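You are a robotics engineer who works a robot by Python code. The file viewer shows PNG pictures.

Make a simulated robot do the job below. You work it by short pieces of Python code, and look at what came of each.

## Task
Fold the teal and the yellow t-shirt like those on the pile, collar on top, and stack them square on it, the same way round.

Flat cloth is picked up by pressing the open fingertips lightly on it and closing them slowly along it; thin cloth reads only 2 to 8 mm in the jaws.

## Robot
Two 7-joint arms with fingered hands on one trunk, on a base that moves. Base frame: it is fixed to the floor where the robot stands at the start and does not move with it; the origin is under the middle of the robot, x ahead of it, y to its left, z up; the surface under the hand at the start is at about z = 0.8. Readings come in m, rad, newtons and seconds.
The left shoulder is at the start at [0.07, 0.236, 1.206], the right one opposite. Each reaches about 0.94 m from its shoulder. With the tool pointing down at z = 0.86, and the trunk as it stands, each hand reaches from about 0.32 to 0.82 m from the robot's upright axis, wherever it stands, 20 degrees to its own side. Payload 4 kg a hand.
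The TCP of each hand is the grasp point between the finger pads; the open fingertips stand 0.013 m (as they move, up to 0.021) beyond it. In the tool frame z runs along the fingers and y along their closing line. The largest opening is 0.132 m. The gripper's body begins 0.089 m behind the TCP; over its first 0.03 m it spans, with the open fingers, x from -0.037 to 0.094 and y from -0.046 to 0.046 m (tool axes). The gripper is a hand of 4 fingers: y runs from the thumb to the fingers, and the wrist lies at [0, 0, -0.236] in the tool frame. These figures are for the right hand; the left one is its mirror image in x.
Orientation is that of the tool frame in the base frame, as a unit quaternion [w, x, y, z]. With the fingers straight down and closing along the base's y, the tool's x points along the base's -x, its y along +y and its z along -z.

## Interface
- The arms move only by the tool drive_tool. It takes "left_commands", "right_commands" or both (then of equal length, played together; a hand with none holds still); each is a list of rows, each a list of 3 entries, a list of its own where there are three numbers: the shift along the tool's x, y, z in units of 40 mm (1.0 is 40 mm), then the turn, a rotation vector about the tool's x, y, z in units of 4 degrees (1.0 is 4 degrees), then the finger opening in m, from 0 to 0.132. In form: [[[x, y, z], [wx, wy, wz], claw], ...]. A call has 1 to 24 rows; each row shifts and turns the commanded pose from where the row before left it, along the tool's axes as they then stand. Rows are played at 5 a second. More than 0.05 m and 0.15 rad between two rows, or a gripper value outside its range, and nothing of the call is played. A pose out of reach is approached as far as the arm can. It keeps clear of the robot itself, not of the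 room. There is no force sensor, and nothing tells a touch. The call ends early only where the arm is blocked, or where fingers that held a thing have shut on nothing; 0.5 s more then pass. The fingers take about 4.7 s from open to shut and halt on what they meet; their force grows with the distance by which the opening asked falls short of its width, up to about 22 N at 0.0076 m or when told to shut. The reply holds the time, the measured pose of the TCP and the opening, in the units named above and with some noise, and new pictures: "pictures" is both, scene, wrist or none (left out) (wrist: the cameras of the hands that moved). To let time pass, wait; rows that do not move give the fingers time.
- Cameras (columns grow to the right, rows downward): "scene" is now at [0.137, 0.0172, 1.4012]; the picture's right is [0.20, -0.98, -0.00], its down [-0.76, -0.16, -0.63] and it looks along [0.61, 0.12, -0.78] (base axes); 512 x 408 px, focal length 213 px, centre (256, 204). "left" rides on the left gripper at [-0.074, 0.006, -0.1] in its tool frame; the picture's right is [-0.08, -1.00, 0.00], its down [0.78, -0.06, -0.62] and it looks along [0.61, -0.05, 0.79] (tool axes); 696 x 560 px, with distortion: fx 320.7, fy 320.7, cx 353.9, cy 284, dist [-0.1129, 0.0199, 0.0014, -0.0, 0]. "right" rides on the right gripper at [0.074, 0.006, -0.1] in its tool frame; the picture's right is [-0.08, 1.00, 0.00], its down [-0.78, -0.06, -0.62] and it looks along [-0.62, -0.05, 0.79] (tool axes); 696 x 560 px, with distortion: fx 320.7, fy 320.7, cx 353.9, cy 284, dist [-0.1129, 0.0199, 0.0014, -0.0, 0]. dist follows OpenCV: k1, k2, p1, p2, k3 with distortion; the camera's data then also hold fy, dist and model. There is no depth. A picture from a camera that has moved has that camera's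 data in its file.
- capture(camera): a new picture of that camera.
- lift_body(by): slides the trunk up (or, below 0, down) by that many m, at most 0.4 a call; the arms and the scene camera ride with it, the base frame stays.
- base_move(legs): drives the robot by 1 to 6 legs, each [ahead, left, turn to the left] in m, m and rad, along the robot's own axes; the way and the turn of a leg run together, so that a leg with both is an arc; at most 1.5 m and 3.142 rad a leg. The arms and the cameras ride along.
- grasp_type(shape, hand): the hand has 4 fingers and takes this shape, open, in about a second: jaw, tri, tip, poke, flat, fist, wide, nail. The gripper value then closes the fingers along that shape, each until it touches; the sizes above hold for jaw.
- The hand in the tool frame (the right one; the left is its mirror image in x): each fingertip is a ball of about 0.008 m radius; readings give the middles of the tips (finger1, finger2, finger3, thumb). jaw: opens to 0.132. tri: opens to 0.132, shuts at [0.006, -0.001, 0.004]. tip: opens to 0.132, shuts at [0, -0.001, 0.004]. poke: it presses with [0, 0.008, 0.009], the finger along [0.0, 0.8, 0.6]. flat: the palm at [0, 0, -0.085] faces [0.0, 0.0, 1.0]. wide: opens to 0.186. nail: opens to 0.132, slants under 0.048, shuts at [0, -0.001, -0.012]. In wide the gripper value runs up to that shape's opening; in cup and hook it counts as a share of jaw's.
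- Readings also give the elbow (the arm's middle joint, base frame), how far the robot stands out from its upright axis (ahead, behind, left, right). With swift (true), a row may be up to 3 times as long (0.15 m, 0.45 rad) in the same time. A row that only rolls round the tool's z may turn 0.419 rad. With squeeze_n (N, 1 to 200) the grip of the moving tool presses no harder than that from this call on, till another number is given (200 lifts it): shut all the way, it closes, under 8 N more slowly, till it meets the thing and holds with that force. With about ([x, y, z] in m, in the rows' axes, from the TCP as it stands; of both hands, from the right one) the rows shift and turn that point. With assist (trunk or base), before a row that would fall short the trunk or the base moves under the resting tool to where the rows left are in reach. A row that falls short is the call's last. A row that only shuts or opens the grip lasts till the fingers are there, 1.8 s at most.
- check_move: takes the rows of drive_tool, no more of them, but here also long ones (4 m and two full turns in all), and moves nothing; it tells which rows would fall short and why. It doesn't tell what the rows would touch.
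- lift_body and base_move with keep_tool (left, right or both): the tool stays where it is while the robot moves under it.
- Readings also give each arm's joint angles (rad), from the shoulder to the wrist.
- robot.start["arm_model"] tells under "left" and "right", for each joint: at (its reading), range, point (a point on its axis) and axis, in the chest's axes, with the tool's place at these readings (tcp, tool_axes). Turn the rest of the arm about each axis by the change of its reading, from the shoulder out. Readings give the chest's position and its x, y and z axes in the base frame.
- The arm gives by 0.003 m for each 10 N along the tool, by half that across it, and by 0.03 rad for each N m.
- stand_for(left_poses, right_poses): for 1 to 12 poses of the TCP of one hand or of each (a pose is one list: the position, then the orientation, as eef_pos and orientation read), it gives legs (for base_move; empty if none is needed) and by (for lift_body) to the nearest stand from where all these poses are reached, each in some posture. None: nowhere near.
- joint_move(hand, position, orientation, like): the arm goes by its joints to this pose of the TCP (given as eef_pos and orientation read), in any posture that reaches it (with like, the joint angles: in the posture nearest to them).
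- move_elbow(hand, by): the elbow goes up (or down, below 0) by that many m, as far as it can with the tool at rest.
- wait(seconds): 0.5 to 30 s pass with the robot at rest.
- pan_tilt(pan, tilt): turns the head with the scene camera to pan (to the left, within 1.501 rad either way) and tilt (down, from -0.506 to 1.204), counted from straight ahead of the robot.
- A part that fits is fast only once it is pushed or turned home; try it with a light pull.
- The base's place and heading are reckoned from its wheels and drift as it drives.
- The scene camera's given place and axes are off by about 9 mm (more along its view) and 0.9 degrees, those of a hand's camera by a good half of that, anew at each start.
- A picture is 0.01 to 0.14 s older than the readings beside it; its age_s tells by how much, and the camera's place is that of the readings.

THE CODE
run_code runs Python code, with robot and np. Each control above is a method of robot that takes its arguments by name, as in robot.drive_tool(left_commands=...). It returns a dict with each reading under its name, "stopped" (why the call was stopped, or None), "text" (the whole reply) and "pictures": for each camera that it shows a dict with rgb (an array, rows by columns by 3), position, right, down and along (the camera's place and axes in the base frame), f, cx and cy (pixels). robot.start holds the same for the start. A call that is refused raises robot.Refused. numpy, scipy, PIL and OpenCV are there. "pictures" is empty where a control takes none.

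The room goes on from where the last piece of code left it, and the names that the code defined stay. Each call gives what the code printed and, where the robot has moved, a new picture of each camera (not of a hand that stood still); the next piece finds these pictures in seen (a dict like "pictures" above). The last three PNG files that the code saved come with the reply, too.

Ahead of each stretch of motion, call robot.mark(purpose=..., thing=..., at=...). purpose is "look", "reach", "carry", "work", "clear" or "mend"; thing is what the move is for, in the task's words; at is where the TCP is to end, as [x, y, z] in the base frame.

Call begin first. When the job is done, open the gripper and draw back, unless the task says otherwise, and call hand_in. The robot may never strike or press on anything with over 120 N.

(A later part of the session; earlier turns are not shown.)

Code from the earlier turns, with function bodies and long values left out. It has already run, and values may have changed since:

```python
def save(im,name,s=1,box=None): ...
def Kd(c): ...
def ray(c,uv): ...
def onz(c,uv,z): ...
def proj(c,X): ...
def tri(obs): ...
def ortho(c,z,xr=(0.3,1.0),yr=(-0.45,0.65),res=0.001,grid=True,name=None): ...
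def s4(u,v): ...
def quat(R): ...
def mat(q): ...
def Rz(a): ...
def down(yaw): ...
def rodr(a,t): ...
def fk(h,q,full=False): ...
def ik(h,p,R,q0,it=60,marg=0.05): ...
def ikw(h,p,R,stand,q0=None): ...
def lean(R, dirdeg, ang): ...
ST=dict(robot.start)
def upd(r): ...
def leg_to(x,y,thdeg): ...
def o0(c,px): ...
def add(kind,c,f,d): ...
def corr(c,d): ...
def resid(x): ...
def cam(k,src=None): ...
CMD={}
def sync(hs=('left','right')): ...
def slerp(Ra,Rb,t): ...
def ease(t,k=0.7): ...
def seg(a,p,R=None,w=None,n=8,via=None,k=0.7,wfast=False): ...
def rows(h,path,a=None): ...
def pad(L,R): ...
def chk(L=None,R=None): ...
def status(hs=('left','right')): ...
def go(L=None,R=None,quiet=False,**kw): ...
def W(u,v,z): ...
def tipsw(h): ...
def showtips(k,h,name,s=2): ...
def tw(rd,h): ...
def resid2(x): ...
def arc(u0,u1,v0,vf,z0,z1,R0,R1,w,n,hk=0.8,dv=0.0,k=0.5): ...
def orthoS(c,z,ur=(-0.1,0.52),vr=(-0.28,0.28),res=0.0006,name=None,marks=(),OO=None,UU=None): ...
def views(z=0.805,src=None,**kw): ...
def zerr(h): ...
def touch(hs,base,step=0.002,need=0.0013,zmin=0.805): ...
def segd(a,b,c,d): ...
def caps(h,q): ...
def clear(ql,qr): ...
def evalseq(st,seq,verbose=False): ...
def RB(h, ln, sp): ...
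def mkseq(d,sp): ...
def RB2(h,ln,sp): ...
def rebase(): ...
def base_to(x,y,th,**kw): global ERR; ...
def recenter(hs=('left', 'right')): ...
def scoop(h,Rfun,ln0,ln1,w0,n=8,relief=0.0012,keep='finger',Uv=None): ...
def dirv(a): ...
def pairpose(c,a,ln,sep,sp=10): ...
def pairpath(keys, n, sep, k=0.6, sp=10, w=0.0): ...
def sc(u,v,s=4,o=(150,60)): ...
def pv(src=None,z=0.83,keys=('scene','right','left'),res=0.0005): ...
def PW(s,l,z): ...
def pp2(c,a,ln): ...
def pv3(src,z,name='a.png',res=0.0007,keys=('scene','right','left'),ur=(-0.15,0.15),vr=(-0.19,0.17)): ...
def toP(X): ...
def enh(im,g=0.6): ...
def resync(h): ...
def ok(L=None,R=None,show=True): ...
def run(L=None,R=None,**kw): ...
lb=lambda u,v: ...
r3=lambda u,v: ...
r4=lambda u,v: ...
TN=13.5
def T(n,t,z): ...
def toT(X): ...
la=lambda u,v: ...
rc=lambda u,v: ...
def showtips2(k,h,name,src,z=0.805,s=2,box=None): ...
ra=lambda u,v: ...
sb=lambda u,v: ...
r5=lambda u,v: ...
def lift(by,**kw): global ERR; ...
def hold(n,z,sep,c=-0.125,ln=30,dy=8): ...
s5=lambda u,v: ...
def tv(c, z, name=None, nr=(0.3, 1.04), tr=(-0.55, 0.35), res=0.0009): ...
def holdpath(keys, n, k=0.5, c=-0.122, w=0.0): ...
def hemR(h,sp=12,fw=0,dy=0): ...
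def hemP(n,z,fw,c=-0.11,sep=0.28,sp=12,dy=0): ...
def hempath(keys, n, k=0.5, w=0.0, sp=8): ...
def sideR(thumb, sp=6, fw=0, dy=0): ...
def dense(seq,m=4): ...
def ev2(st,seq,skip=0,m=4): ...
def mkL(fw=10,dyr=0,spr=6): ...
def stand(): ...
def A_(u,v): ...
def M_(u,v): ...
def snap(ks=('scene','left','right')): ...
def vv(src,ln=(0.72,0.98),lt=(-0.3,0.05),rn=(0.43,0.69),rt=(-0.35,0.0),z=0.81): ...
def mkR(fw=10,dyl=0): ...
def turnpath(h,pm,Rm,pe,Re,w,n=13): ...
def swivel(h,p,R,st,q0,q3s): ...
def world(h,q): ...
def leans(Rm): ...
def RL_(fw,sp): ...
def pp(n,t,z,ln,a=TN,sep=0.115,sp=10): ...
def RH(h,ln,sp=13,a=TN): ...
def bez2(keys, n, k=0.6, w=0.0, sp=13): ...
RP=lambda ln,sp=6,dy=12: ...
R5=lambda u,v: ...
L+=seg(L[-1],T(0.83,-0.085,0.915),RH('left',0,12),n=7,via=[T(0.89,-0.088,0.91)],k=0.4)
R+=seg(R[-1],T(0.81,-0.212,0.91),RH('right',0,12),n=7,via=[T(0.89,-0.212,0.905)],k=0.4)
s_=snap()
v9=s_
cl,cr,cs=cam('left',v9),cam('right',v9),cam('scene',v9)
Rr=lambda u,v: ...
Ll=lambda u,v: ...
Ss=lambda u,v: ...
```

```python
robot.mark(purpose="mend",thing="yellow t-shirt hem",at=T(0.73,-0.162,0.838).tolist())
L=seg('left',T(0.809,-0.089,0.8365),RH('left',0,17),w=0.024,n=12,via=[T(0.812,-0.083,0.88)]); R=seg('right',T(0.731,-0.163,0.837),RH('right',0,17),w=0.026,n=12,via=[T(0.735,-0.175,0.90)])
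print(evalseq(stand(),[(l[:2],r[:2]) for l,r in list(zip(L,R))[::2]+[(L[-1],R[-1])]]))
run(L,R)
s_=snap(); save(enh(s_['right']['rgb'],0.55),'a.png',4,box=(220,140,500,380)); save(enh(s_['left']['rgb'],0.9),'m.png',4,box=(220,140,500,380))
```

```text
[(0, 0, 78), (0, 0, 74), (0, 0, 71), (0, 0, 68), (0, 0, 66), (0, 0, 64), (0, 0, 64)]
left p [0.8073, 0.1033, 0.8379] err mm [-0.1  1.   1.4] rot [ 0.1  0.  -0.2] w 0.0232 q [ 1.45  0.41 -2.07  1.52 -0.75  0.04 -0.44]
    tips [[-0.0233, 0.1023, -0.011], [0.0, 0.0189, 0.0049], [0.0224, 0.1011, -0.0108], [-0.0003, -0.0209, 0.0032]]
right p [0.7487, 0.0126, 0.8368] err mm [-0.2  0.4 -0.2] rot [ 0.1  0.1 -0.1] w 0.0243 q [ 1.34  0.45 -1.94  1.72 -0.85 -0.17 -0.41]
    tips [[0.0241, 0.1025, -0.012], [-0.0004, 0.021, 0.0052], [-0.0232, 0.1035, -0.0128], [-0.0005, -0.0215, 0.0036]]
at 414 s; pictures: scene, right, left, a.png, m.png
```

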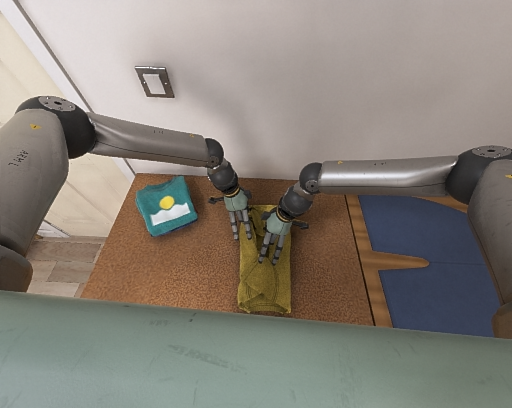

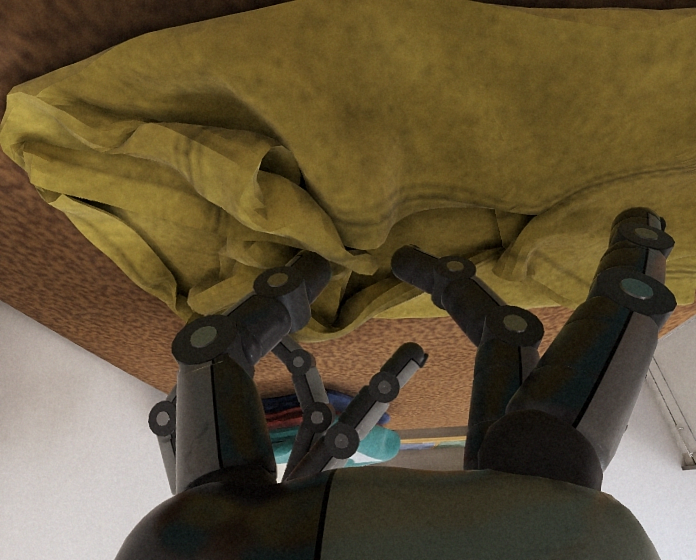

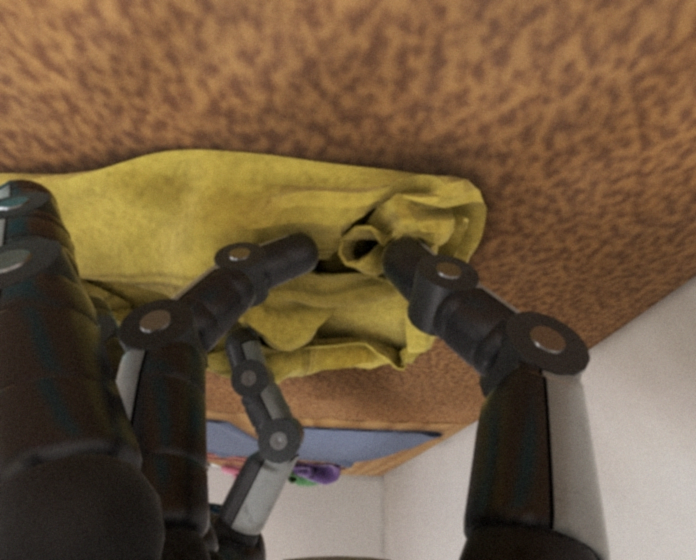

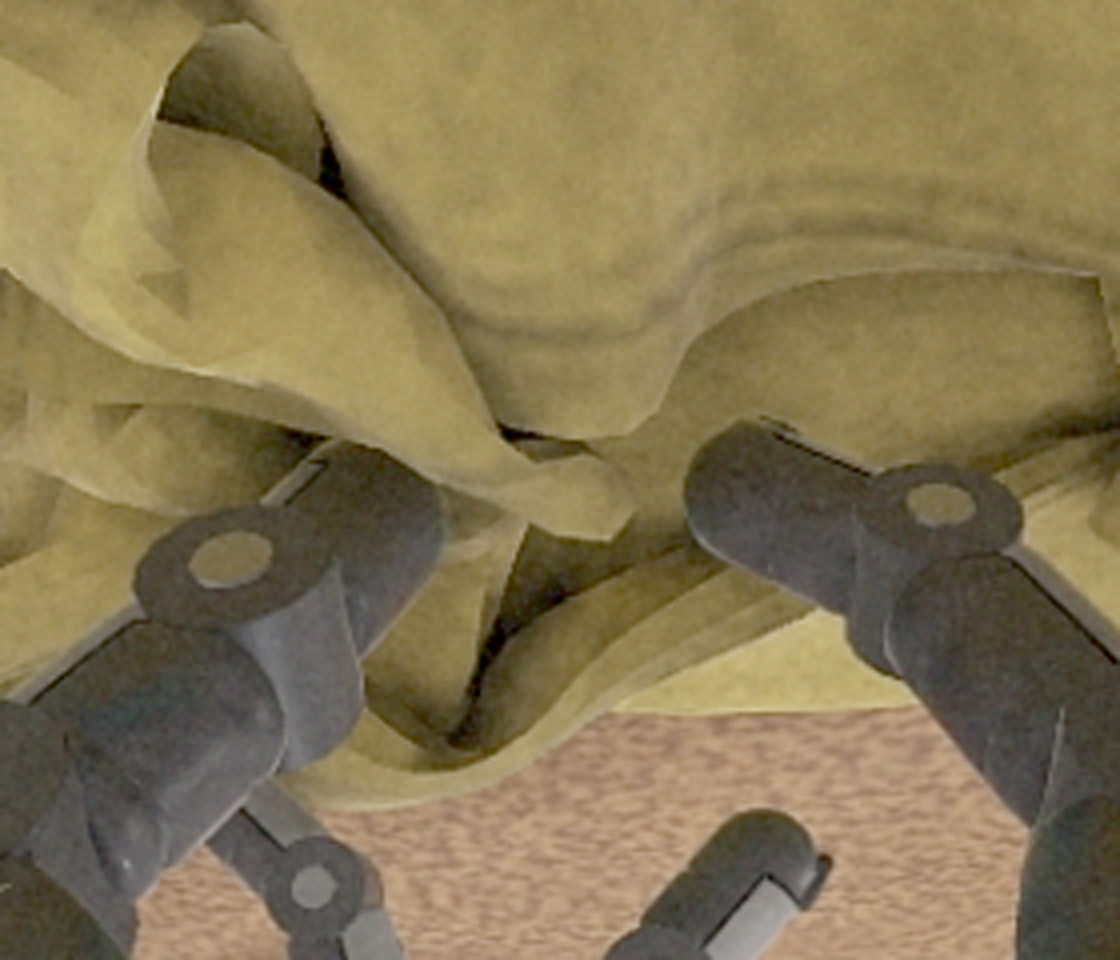

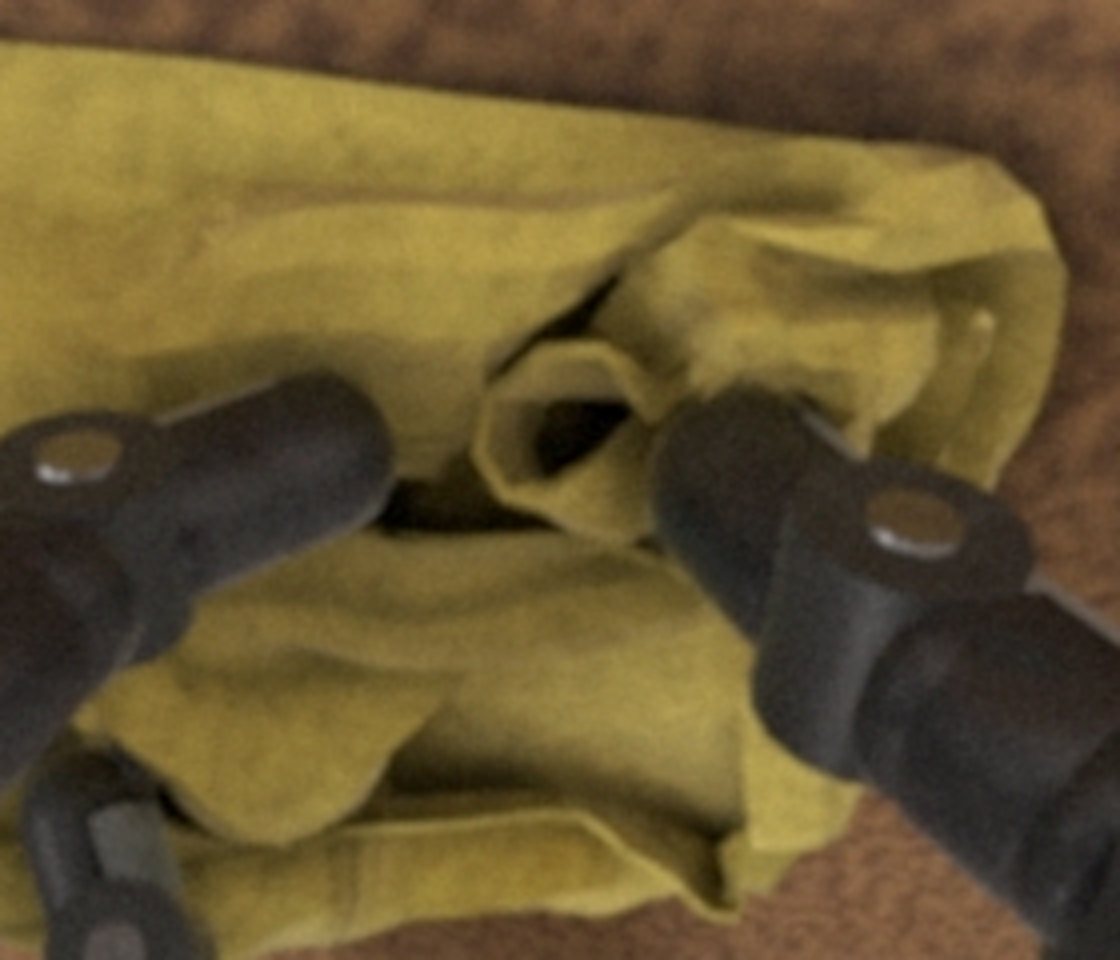

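```python
L=seg('left',T(0.812,-0.089,0.836),w=0.0,n=6); R=seg('right',T(0.734,-0.164,0.837),w=0.0,n=6); L+=[L[-1]]*3; R+=[R[-1]]*3
run(L,R)
if ST['left_grip_width']>0.003 and ST['right_grip_width']>0.003:
    L=seg('left',T(0.878,-0.098,0.848),RH('left',4,14),n=14,via=[T(0.82,-0.089,0.868),T(0.855,-0.094,0.868)]); R=seg('right',T(0.872,-0.212,0.845),RH('right',4,14),n=14,via=[T(0.755,-0.17,0.885),T(0.83,-0.205,0.885)])
    run(L,R)
s_=snap(); vv(s_,ln=(0.66,0.96),lt=(-0.3,0.0),rn=(0.66,0.96),rt=(-0.3,0.0),z=0.82)
```

```text
left p [0.8112, 0.1039, 0.8374] err mm [0.9 0.9 1.4] rot [ 0.1  0.  -0.2] w 0.0038 q [ 1.45  0.41 -2.07  1.5  -0.75  0.05 -0.45]
    tips [[-0.0235, 0.0781, 0.0042], [0.0002, 0.004, 0.0018], [0.0234, 0.0873, -0.0015], [0.0004, -0.008, 0.0014]]
right p [0.7526, 0.0124, 0.8368] err mm [ 0.6  0.5 -0.2] rot [ 0.1  0.1 -0.1] w 0.0065 q [ 1.34  0.45 -1.94  1.71 -0.85 -0.16 -0.42]
    tips [[0.0223, 0.078, 0.0034], [0.0003, 0.0027, 0.0014], [-0.0229, 0.0865, 0.0002], [0.0, -0.0108, 0.0016]]
STOPPED stopped in row 8 (left hand): the held thing left the tool; the commanded pose is now the measured one
time: 418.1
left_eef_pos: [0.8386, 0.1065, 0.863]
left_orientation: [0.098, 0.779, -0.613, 0.094]
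left_grip_width: 0.0
left_shape: tip
left_fingertips: [[-0.0231, 0.0974, -0.0085], [0.0006, 0.0051, 0.0048], [0.023, 0.0973, -0.0076], [0.0004, -0.0079, 0.0028]]
left_joint angles: [1.494, 0.353, -2.049, 1.396, -0.833, 0.164, -0.454]
left_elbow: [0.63, 0.346, 1.3059]
right_eef_pos: [0.8165, 0.0037, 0.8741]
right_orientation: [-0.07, 0.777, -0.615, -0.117]
right_grip_width: 0.0065
right_shape: tip
right_fingertips: [[0.0223, 0.078, 0.0034], [0.0003, 0.0027, 0.0014], [-0.0226, 0.087, 0.0003], [0.0, -0.0108, 0.0016]]
right_joint angles: [1.445, 0.422, -1.927, 1.559, -0.934, 0.042, -0.469]
right_elbow: [0.7611, -0.322, 1.294]
left joints allow a turn about the tool's z of: [2.793, -3.84]
right joints allow a turn about the tool's z of: [3.665, -2.793]
trunk travel left (down, up): [-0.826, 0.114]
robot x, y, heading: [0.3005, -0.0626, 0.21]
stands out: [0.62, 0.29, 0.41, 0.43]
chest position: [0.3088, -0.0578, 1.3459]
chest axes: [[0.9789, 0.2045, -0.0047], [-0.2045, 0.9789, 0.0001], [0.0046, 0.0009, 1.0]]
head pan, tilt: [0.098, 0.998]
stopped in row 8 (left hand): the held thing left the tool; the commanded pose is now the measured one
left p [0.8386, 0.1065, 0.863] err mm [-38.   -3.2  15. ] rot [-1.  -2.1 -0.1] w 0.0 q [ 1.49  0.35 -2.05  1.4  -0.83  0.16 -0.45]
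    tips [[-0.0231, 0.0974, -0.0085], [0.0006, 0.0051, 0.0048], [0.023, 0.0973, -0.0076], [0.0004, -0.0079, 0.0028]]
right p [0.8165, 0.0037, 0.8741] err mm [-80.9   6.3  29.1] rot [ 2.  -1.6 -0. ] w 0.0065 q [ 1.44  0.42 -1.93  1.56 -0.93  0.04 -0.47]
    tips [[0.0223, 0.078, 0.0034], [0.0003, 0.0027, 0.0014], [-0.0226, 0.087, 0.0003], [0.0, -0.0108, 0.0016]]
Traceback (most recent call last):
  File "code173", line 6, in <module>
    run(L,R)
    ~~~^^^^^
  File "code60", line 16, in run
    r=go(L,R,**kw)
  File "code8", line 56, in go
    print(r['text']); status(); raise RuntimeError('stopped')
                                ^^^^^^^^^^^^^^^^^^^^^^^^^^^^^
RuntimeError: stopped
at 418 s; pictures: scene, right, left
```

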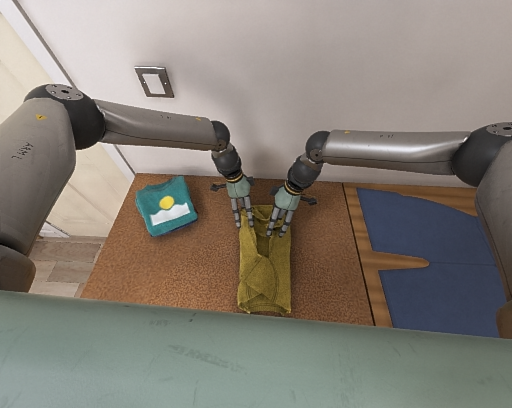

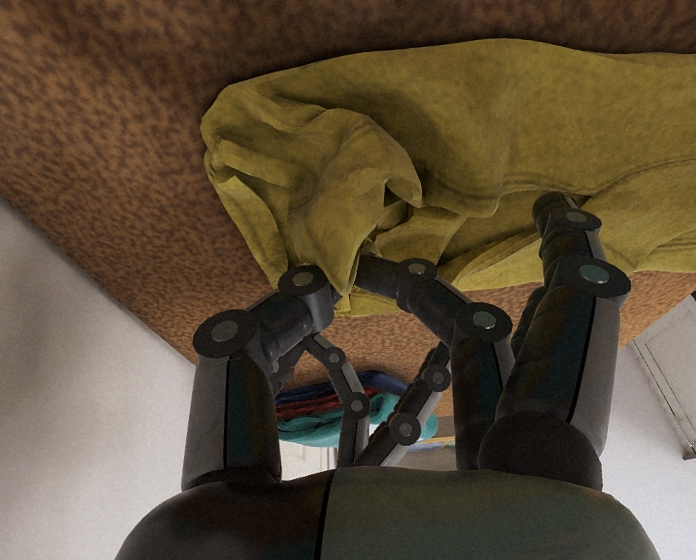

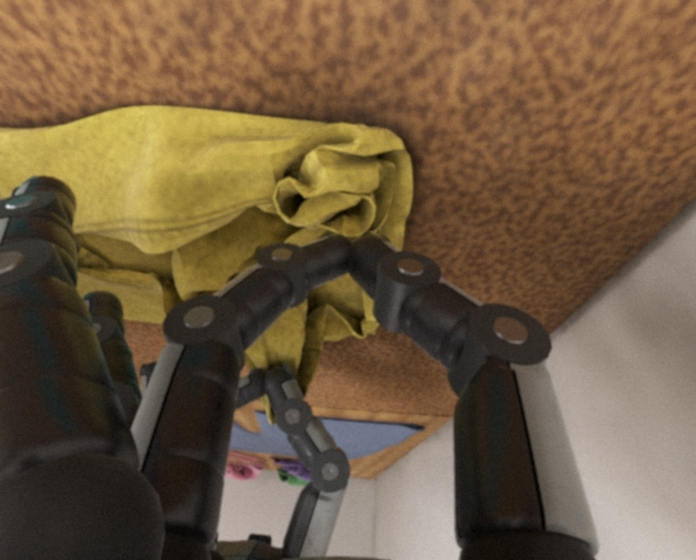

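```python
resync('left'); resync('right')
CMD['left']=(CMD['left'][0],CMD['left'][1],0.0); CMD['right']=(CMD['right'][0],CMD['right'][1],0.0)
L=seg('left',T(0.82,-0.086,0.872),RH('left',0,16),w=0.03,n=9,wfast=True); R=seg('right',T(0.876,-0.212,0.842),RH('right',4,14),n=9,via=[T(0.845,-0.205,0.875)],k=0.4)
run(L,R)
s_=snap(); v10=s_; vv(s_,ln=(0.66,0.96),lt=(-0.3,0.0),rn=(0.66,0.96),rt=(-0.3,0.0),z=0.82)
```

```text
left p [0.8166, 0.1077, 0.8723] err mm [-0.8 -0.1  0.3] rot [ 0.1  0.2 -0.3] w 0.0296 q [ 1.51  0.42 -2.04  1.55 -0.82  0.07 -0.42]
    tips [[-0.0236, 0.1019, -0.0119], [0.0003, 0.0226, 0.0056], [0.023, 0.1025, -0.0112], [-0.0004, -0.0236, 0.0034]]
right p [0.901, -0.0019, 0.8425] err mm [-0.3 -0.3  0.5] rot [-0.1 -0.1 -0.1] w 0.0065 q [ 1.41  0.24 -1.99  1.07 -0.95  0.28 -0.69]
    tips [[0.0223, 0.078, 0.0034], [0.0003, 0.0027, 0.0014], [-0.0226, 0.087, 0.0003], [0.0, -0.0108, 0.0016]]
at 421 s; pictures: scene, right, left, b.png, a.png
```

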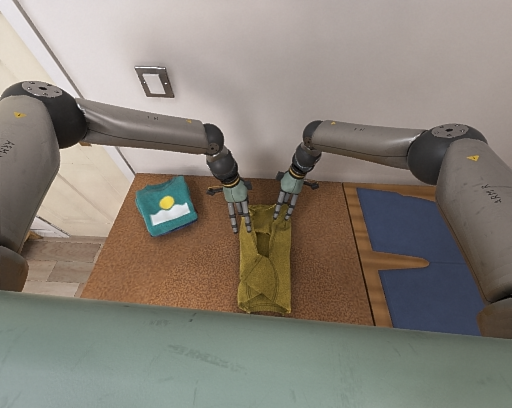

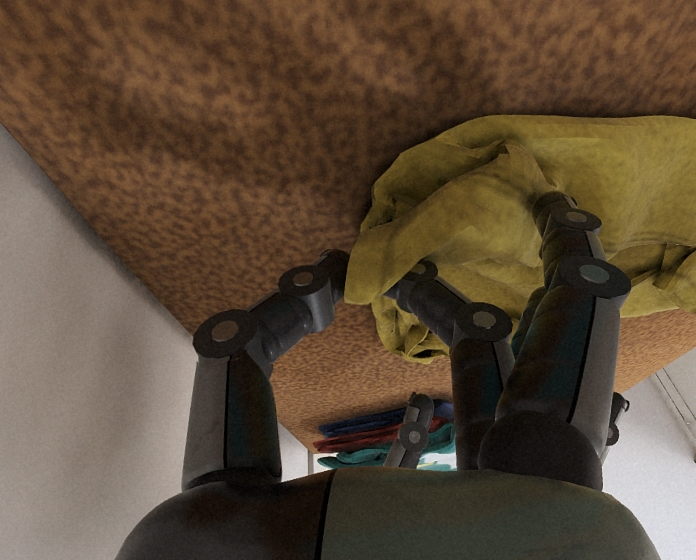

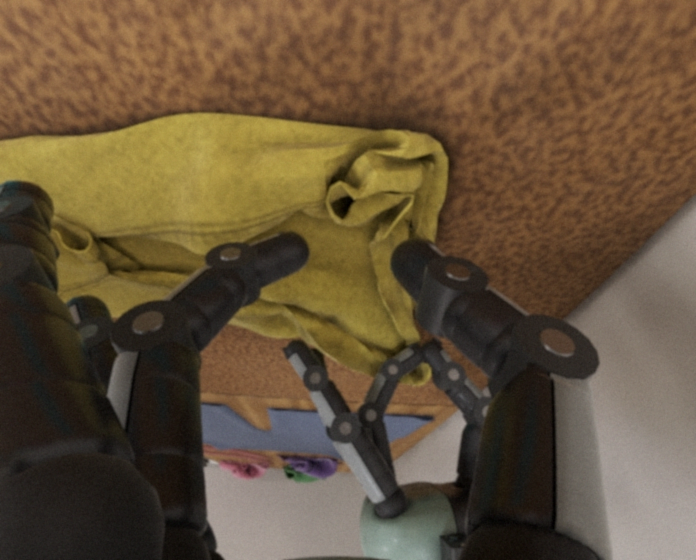

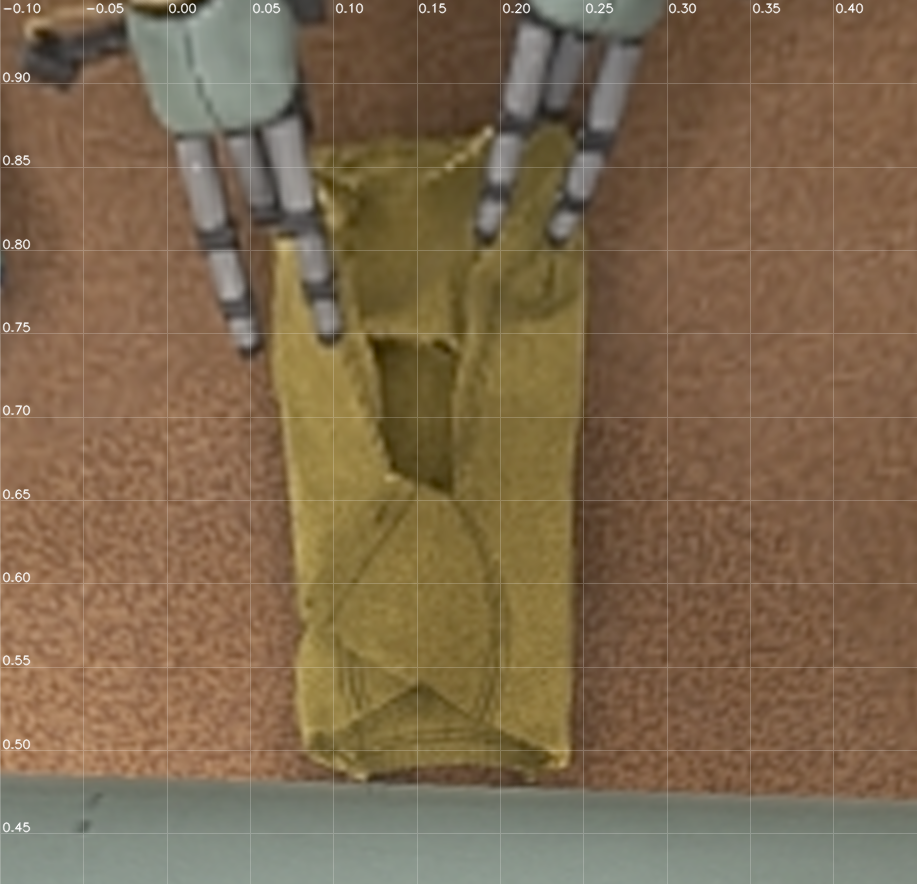

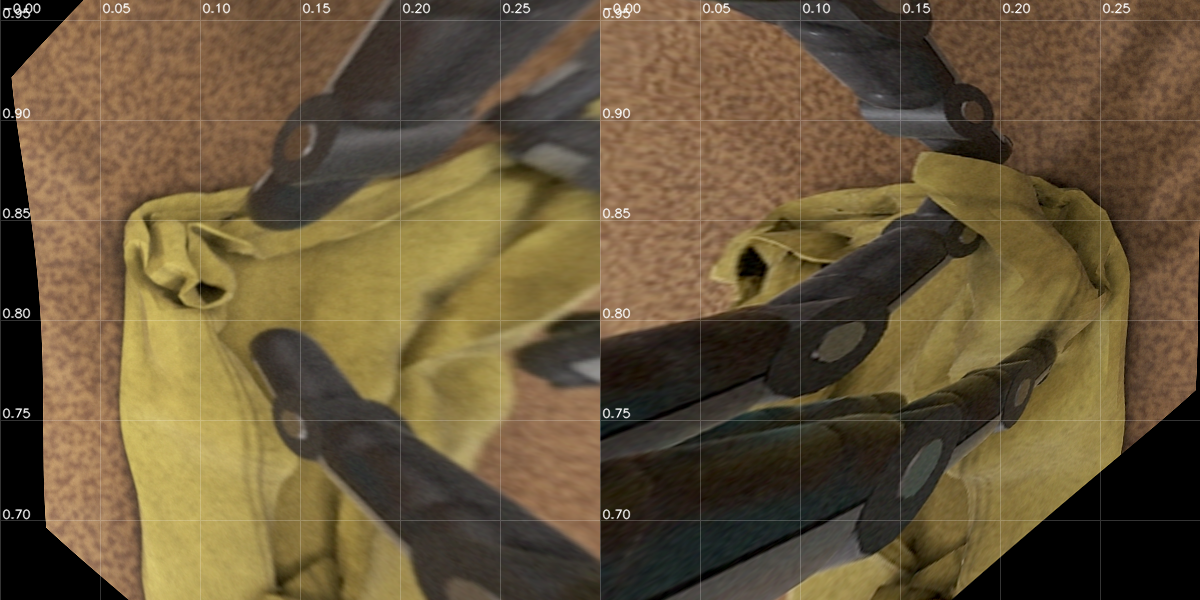

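```python
L=seg('left',T(0.816,-0.091,0.829),RH('left',-3,15),w=0.028,n=6)
L+=seg(L[-1],T(0.820,-0.091,0.829),w=0.0,n=7); L+=[L[-1]]*3
run(L,None)
s_=snap(('left',)); save(enh(s_['left']['rgb'],0.9),'m.png',4,box=(220,140,500,380))
```

```text
left p [0.8183, 0.1028, 0.8298] err mm [-0.3 -0.1  0.8] rot [-0.2 -0.2  0.2] w 0.0103 q [ 1.43  0.39 -2.06  1.5  -0.75 -0.04 -0.45]
    tips [[-0.0232, 0.0796, 0.0032], [0.0003, 0.005, 0.0017], [0.0224, 0.0783, 0.0024], [0.0001, -0.0127, 0.0023]]
at 425 s; pictures: scene, left, m.png
```

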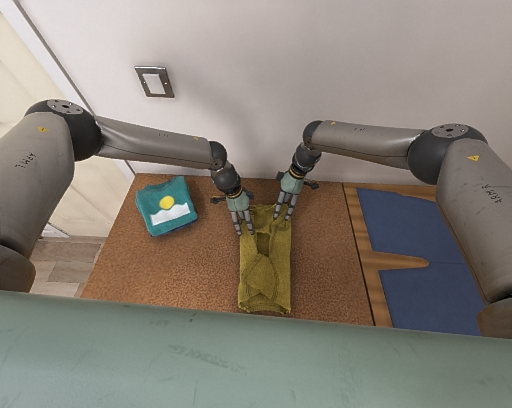

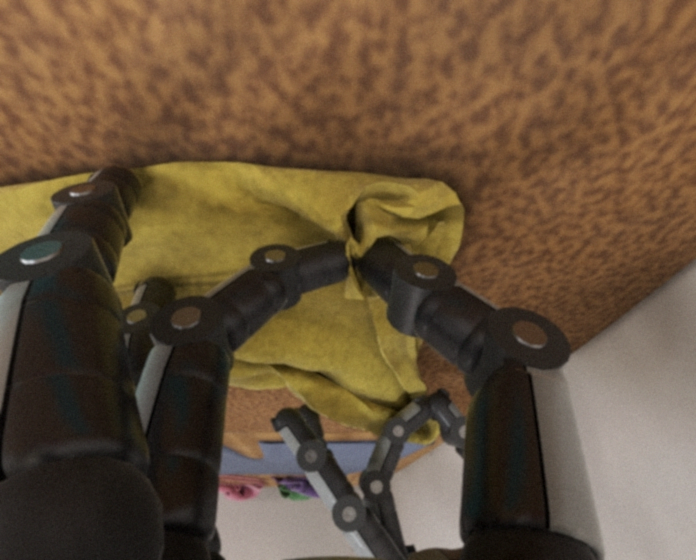

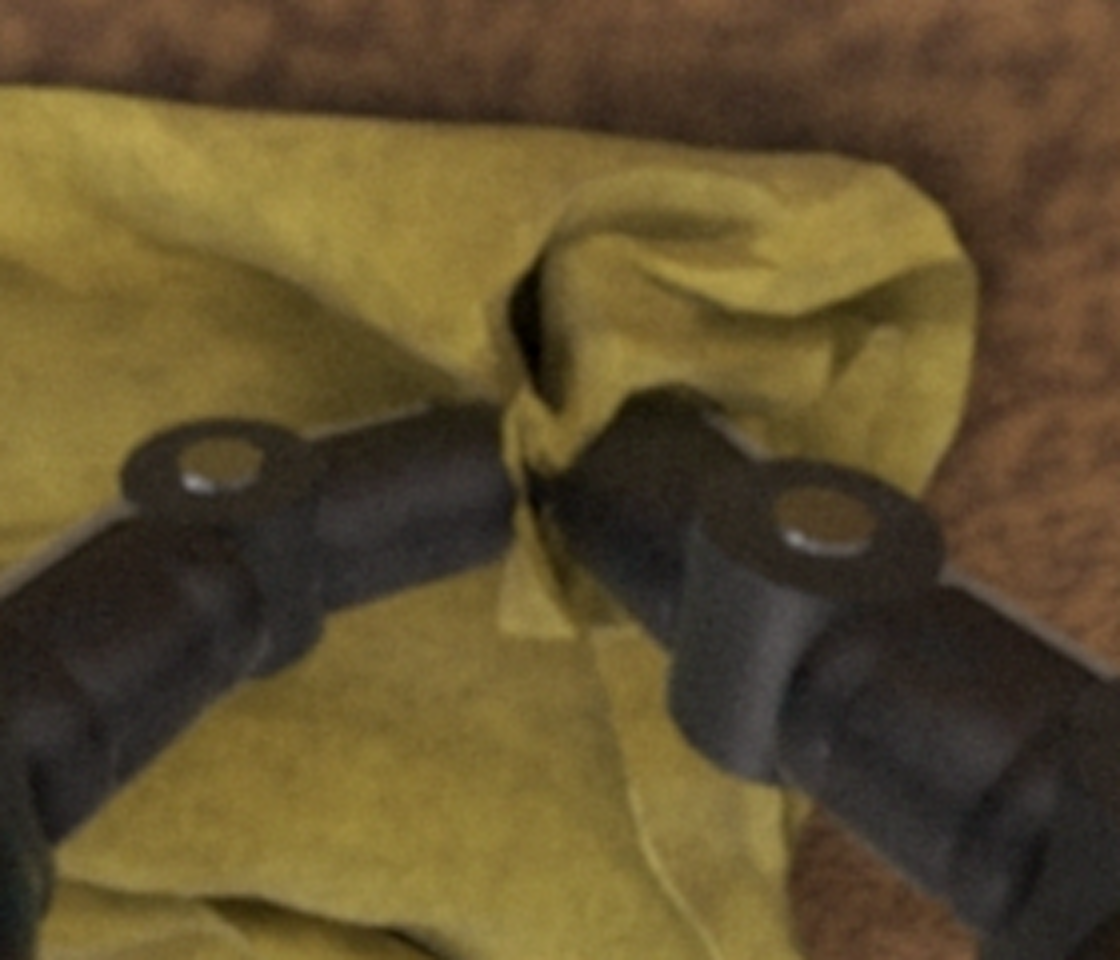

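```python
L=seg('left',T(0.892,-0.094,0.846),RH('left',4,14),n=12,via=[T(0.828,-0.091,0.862),T(0.865,-0.093,0.865)]); R=seg('right',T(0.897,-0.213,0.840),RH('right',3,14),n=12)
run(L,R)
s_=snap(); vv(s_,ln=(0.66,0.96),lt=(-0.3,0.0),rn=(0.66,0.96),rt=(-0.3,0.0),z=0.82)
```

```text
left p [0.889, 0.116, 0.8467] err mm [-0.3 -0.8  0.7] rot [-0.1 -0.4  0.2] w 0.0103 q [ 1.44  0.2  -2.07  1.04 -0.88  0.33 -0.57]
    tips [[-0.0228, 0.0768, 0.0042], [0.0003, 0.005, 0.0017], [0.0232, 0.0773, 0.0047], [0.0001, -0.0127, 0.0023]]
right p [0.9216, 0.0022, 0.841] err mm [-0.3 -0.1  1. ] rot [0.  0.2 0.1] w 0.0061 q [ 1.4   0.2  -2.01  0.95 -0.94  0.33 -0.74]
    tips [[0.0223, 0.078, 0.0034], [0.0003, 0.0027, 0.0014], [-0.0226, 0.087, 0.0003], [-0.0006, -0.0102, 0.0027]]
at 428 s; pictures: scene, right, left, b.png, a.png
```

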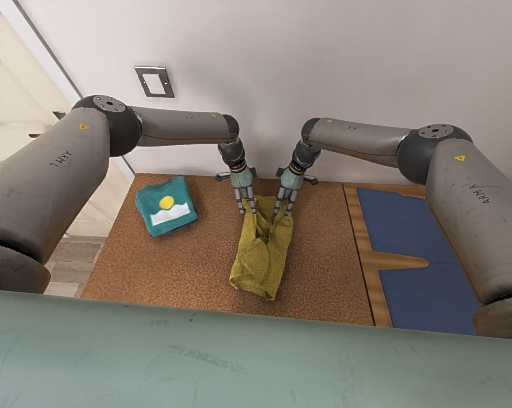

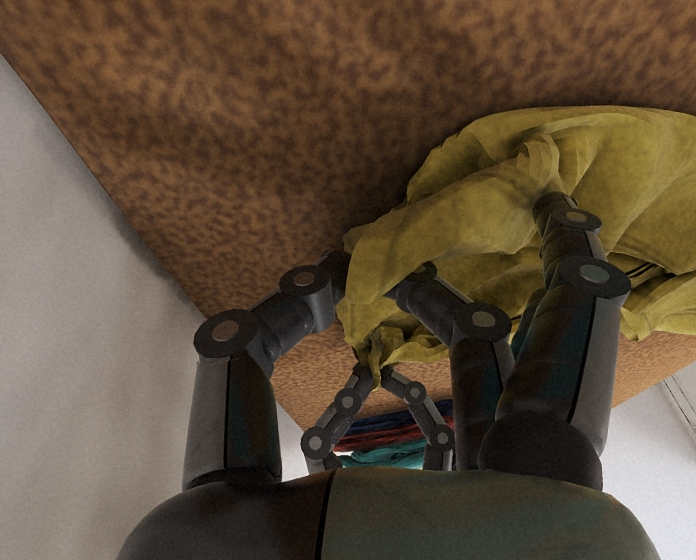

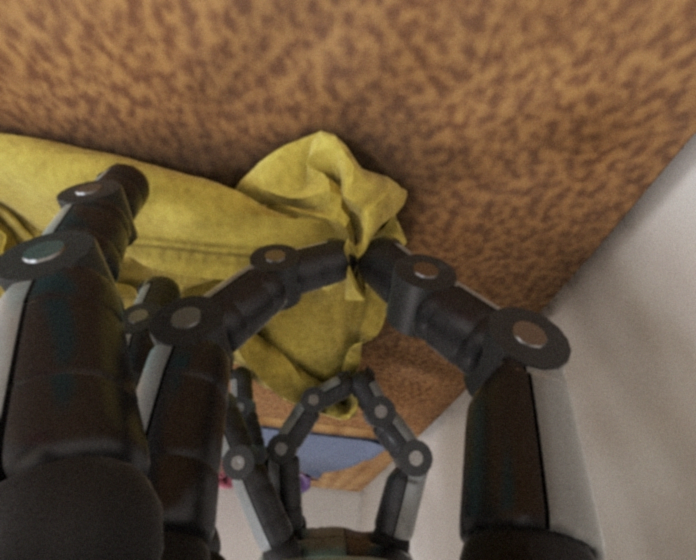

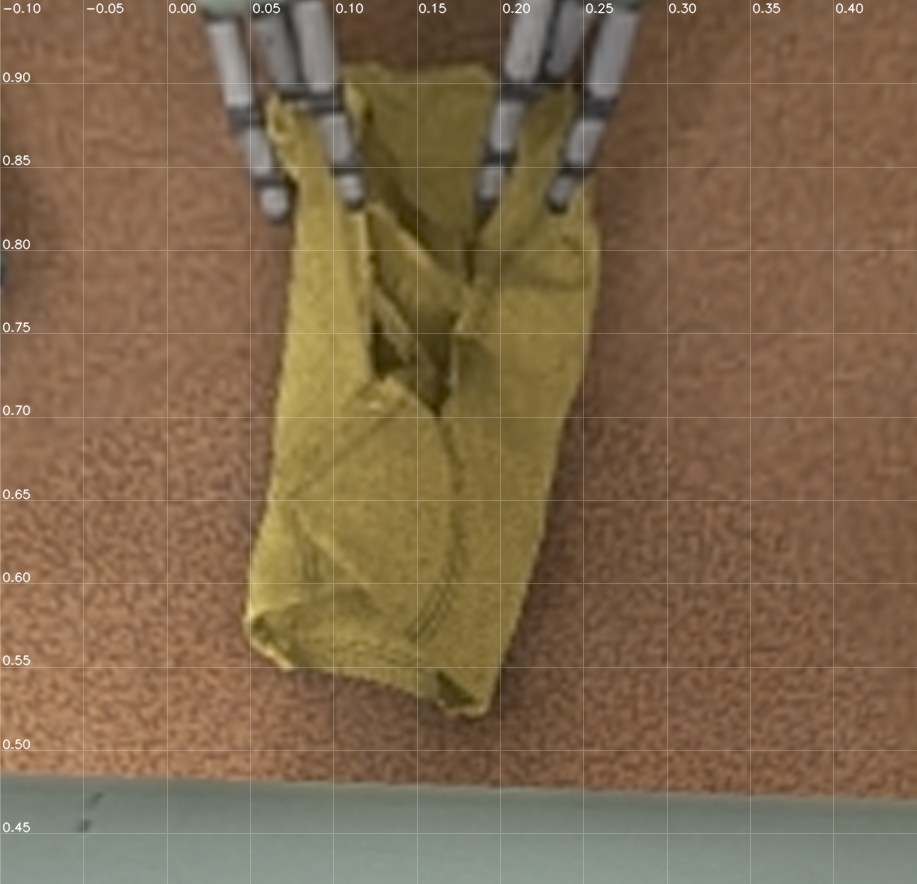

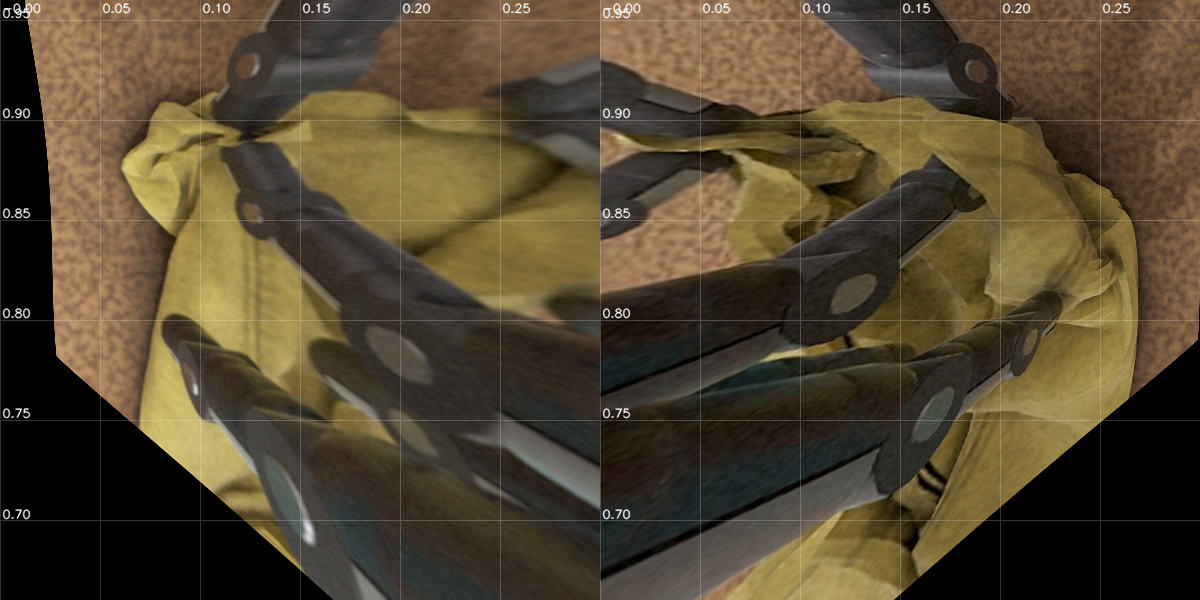

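```python
def pq(n,t,z,ln,sep,sp=12): return ((T(n,t+sep/2,z),RH('left',ln,sp)),(T(n,t-sep/2,z),RH('right',ln,sp)))
st=stand()
for z,ln,n_ in [(1.20,-25,0.68),(1.24,-30,0.70),(1.24,-35,0.72),(1.22,-30,0.74)]:
    print(z,ln,n_,evalseq(st,dense([pq(0.895,-0.153,0.843,3,0.12),pq(0.80,-0.155,1.02,-15,0.17),pq(n_,-0.155,z,ln,0.19)],3)))
p=T(0.0,-0.13,0)
print(evalseq((p[0],p[1],TN,1.3457),dense([pq(0.44,-0.155,1.22,-30,0.19),pq(0.41,-0.155,1.0,-10,0.19),pq(0.6,-0.155,0.86,0,0.19),pq(0.68,-0.155,0.85,0,0.19)],3)))
```

```text
1.2 -25 0.68 [(0, 0, 72), (0, 0, 88), (0, 0, 105), (0, 0, 122), (0, 0, 128), (0, 0, 135), (22, 27, 125)]
1.24 -30 0.7 [(0, 0, 72), (0, 0, 88), (0, 0, 105), (0, 0, 122), (0, 0, 128), (0, 0, 135), (14, 18, 131)]
1.24 -35 0.72 [(0, 0, 72), (0, 0, 88), (0, 0, 105), (0, 0, 122), (0, 0, 128), (0, 0, 135), (14, 19, 131)]
1.22 -30 0.74 [(0, 0, 72), (0, 0, 88), (0, 0, 105), (0, 0, 122), (0, 0, 128), (0, 0, 135), (0, 0, 142)]
[(0, 8, 140), (0, 5, 141), (0, 0, 142), (0, 0, 142), (0, 0, 142), (0, 0, 141), (0, 0, 142), (0, 0, 142), (0, 0, 142), (0, 0, 142)]
at 428 s; pictures: none, as the robot has not moved
```

```python
robot.mark(purpose="mend",thing="yellow t-shirt",at=T(0.74,-0.085,1.22).tolist())
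L,R=bez2([[0.8945,-0.1535,0.843,3.5,0.119,-0.0025],[0.86,-0.153,0.96,-5,0.125,0],[0.77,-0.153,1.10,-20,0.135,0],[0.74,-0.153,1.22,-30,0.14,0]],20,sp=13)
run(L,R)
s_=snap(); save(enh(s_['scene']['rgb'],0.75),'s.png',5,box=(170,90,360,320))
```

```text
left p [0.7376, 0.0918, 1.2231] err mm [-1.3 -0.2  0.6] rot [-0.2  0.   0.1] w 0.0103 q [ 2.23  0.6  -1.68  2.41 -1.26 -0.    0.27]
    tips [[-0.0228, 0.0768, 0.0042], [0.0001, 0.005, 0.0013], [0.0232, 0.0773, 0.0047], [0.0001, -0.0127, 0.0023]]
right p [0.7708, -0.0448, 1.2178] err mm [-0.8 -0.7  0.3] rot [0.1 0.1 0.1] w 0.0049 q [ 2.18  0.71 -1.66  2.42 -1.25 -0.01  0.12]
    tips [[0.0223, 0.078, 0.0034], [0.0003, 0.0027, 0.0014], [-0.0226, 0.087, 0.0003], [-0.0006, -0.0102, 0.0027]]
at 433 s; pictures: scene, right, left, s.png
```

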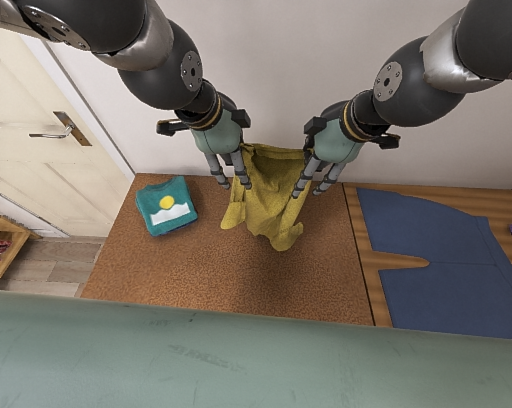

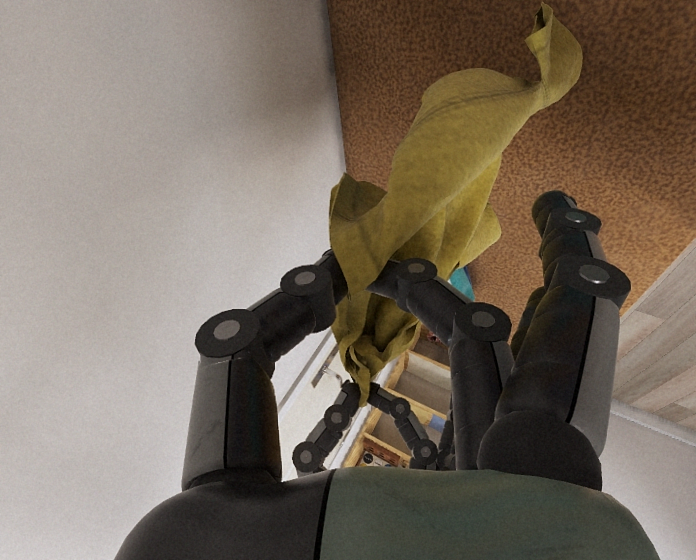

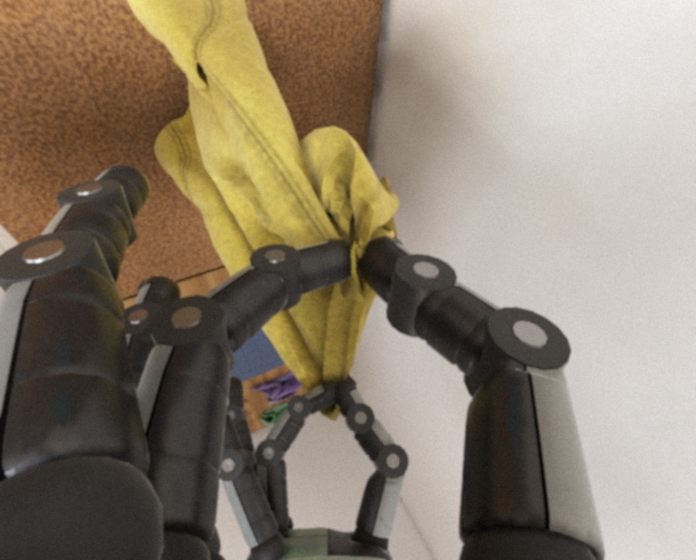

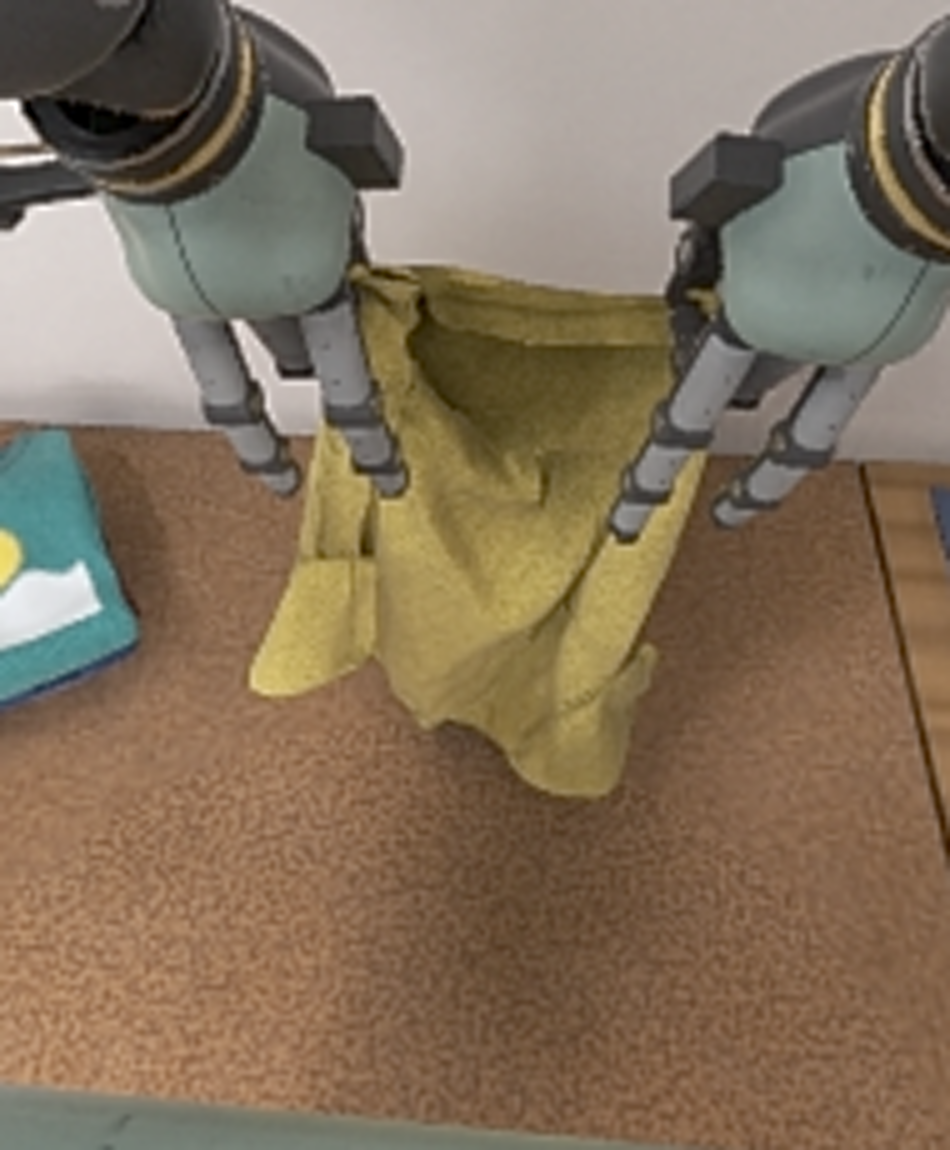

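```python
robot.mark(purpose="mend",thing="yellow t-shirt",at=T(0.77,-0.085,0.84).tolist())
p=T(0.15,-0.14,0)
base_to(p[0],p[1],TN-1)
pl,pr=toT(CMD['left'][0]),toT(CMD['right'][0]); print(pl,pr)
cn,ct=(pl[0]+pr[0])/2,(pl[1]+pr[1])/2
L,R=bez2([[cn,ct,1.22,-30,0.14,(pl[0]-pr[0])/2],[0.53,-0.155,1.10,-22,0.14,0],[0.56,-0.155,0.97,-10,0.14,0],[0.68,-0.155,0.87,0,0.14,0],[0.775,-0.155,0.842,2,0.14,0]],24,sp=13)
run(L,R)
s_=snap(); vv(s_,ln=(0.60,0.88),lt=(-0.33,0.05),rn=(0.60,0.88),rt=(-0.36,0.02),z=0.815)
```

```text
[0.1768, -0.0955, 0.207] [0.1813, -0.0965, 1.3455]
[ 0.61  -0.086  1.222] [ 0.611 -0.227  1.218]
left p [0.7731, 0.0989, 0.8439] err mm [-0.3  0.6 -0.6] rot [ 0.  -0.3 -0. ] w 0.0103 q [ 1.44  0.2  -2.08  1.01 -0.87  0.32 -0.61]
    tips [[-0.0228, 0.0768, 0.0042], [-0.0004, 0.0054, 0.0021], [0.0232, 0.0773, 0.0047], [0.0001, -0.0127, 0.0023]]
right p [0.8068, -0.0374, 0.84] err mm [0.7 0.5 0.5] rot [ 0.2 -0.2  0. ] w 0.0049 q [ 1.42  0.2  -2.05  0.97 -0.9   0.32 -0.71]
    tips [[0.0223, 0.078, 0.0034], [0.0003, 0.0027, 0.0014], [-0.0226, 0.087, 0.0003], [-0.0006, -0.0102, 0.0027]]
at 442 s; pictures: scene, right, left, b.png, a.png
```

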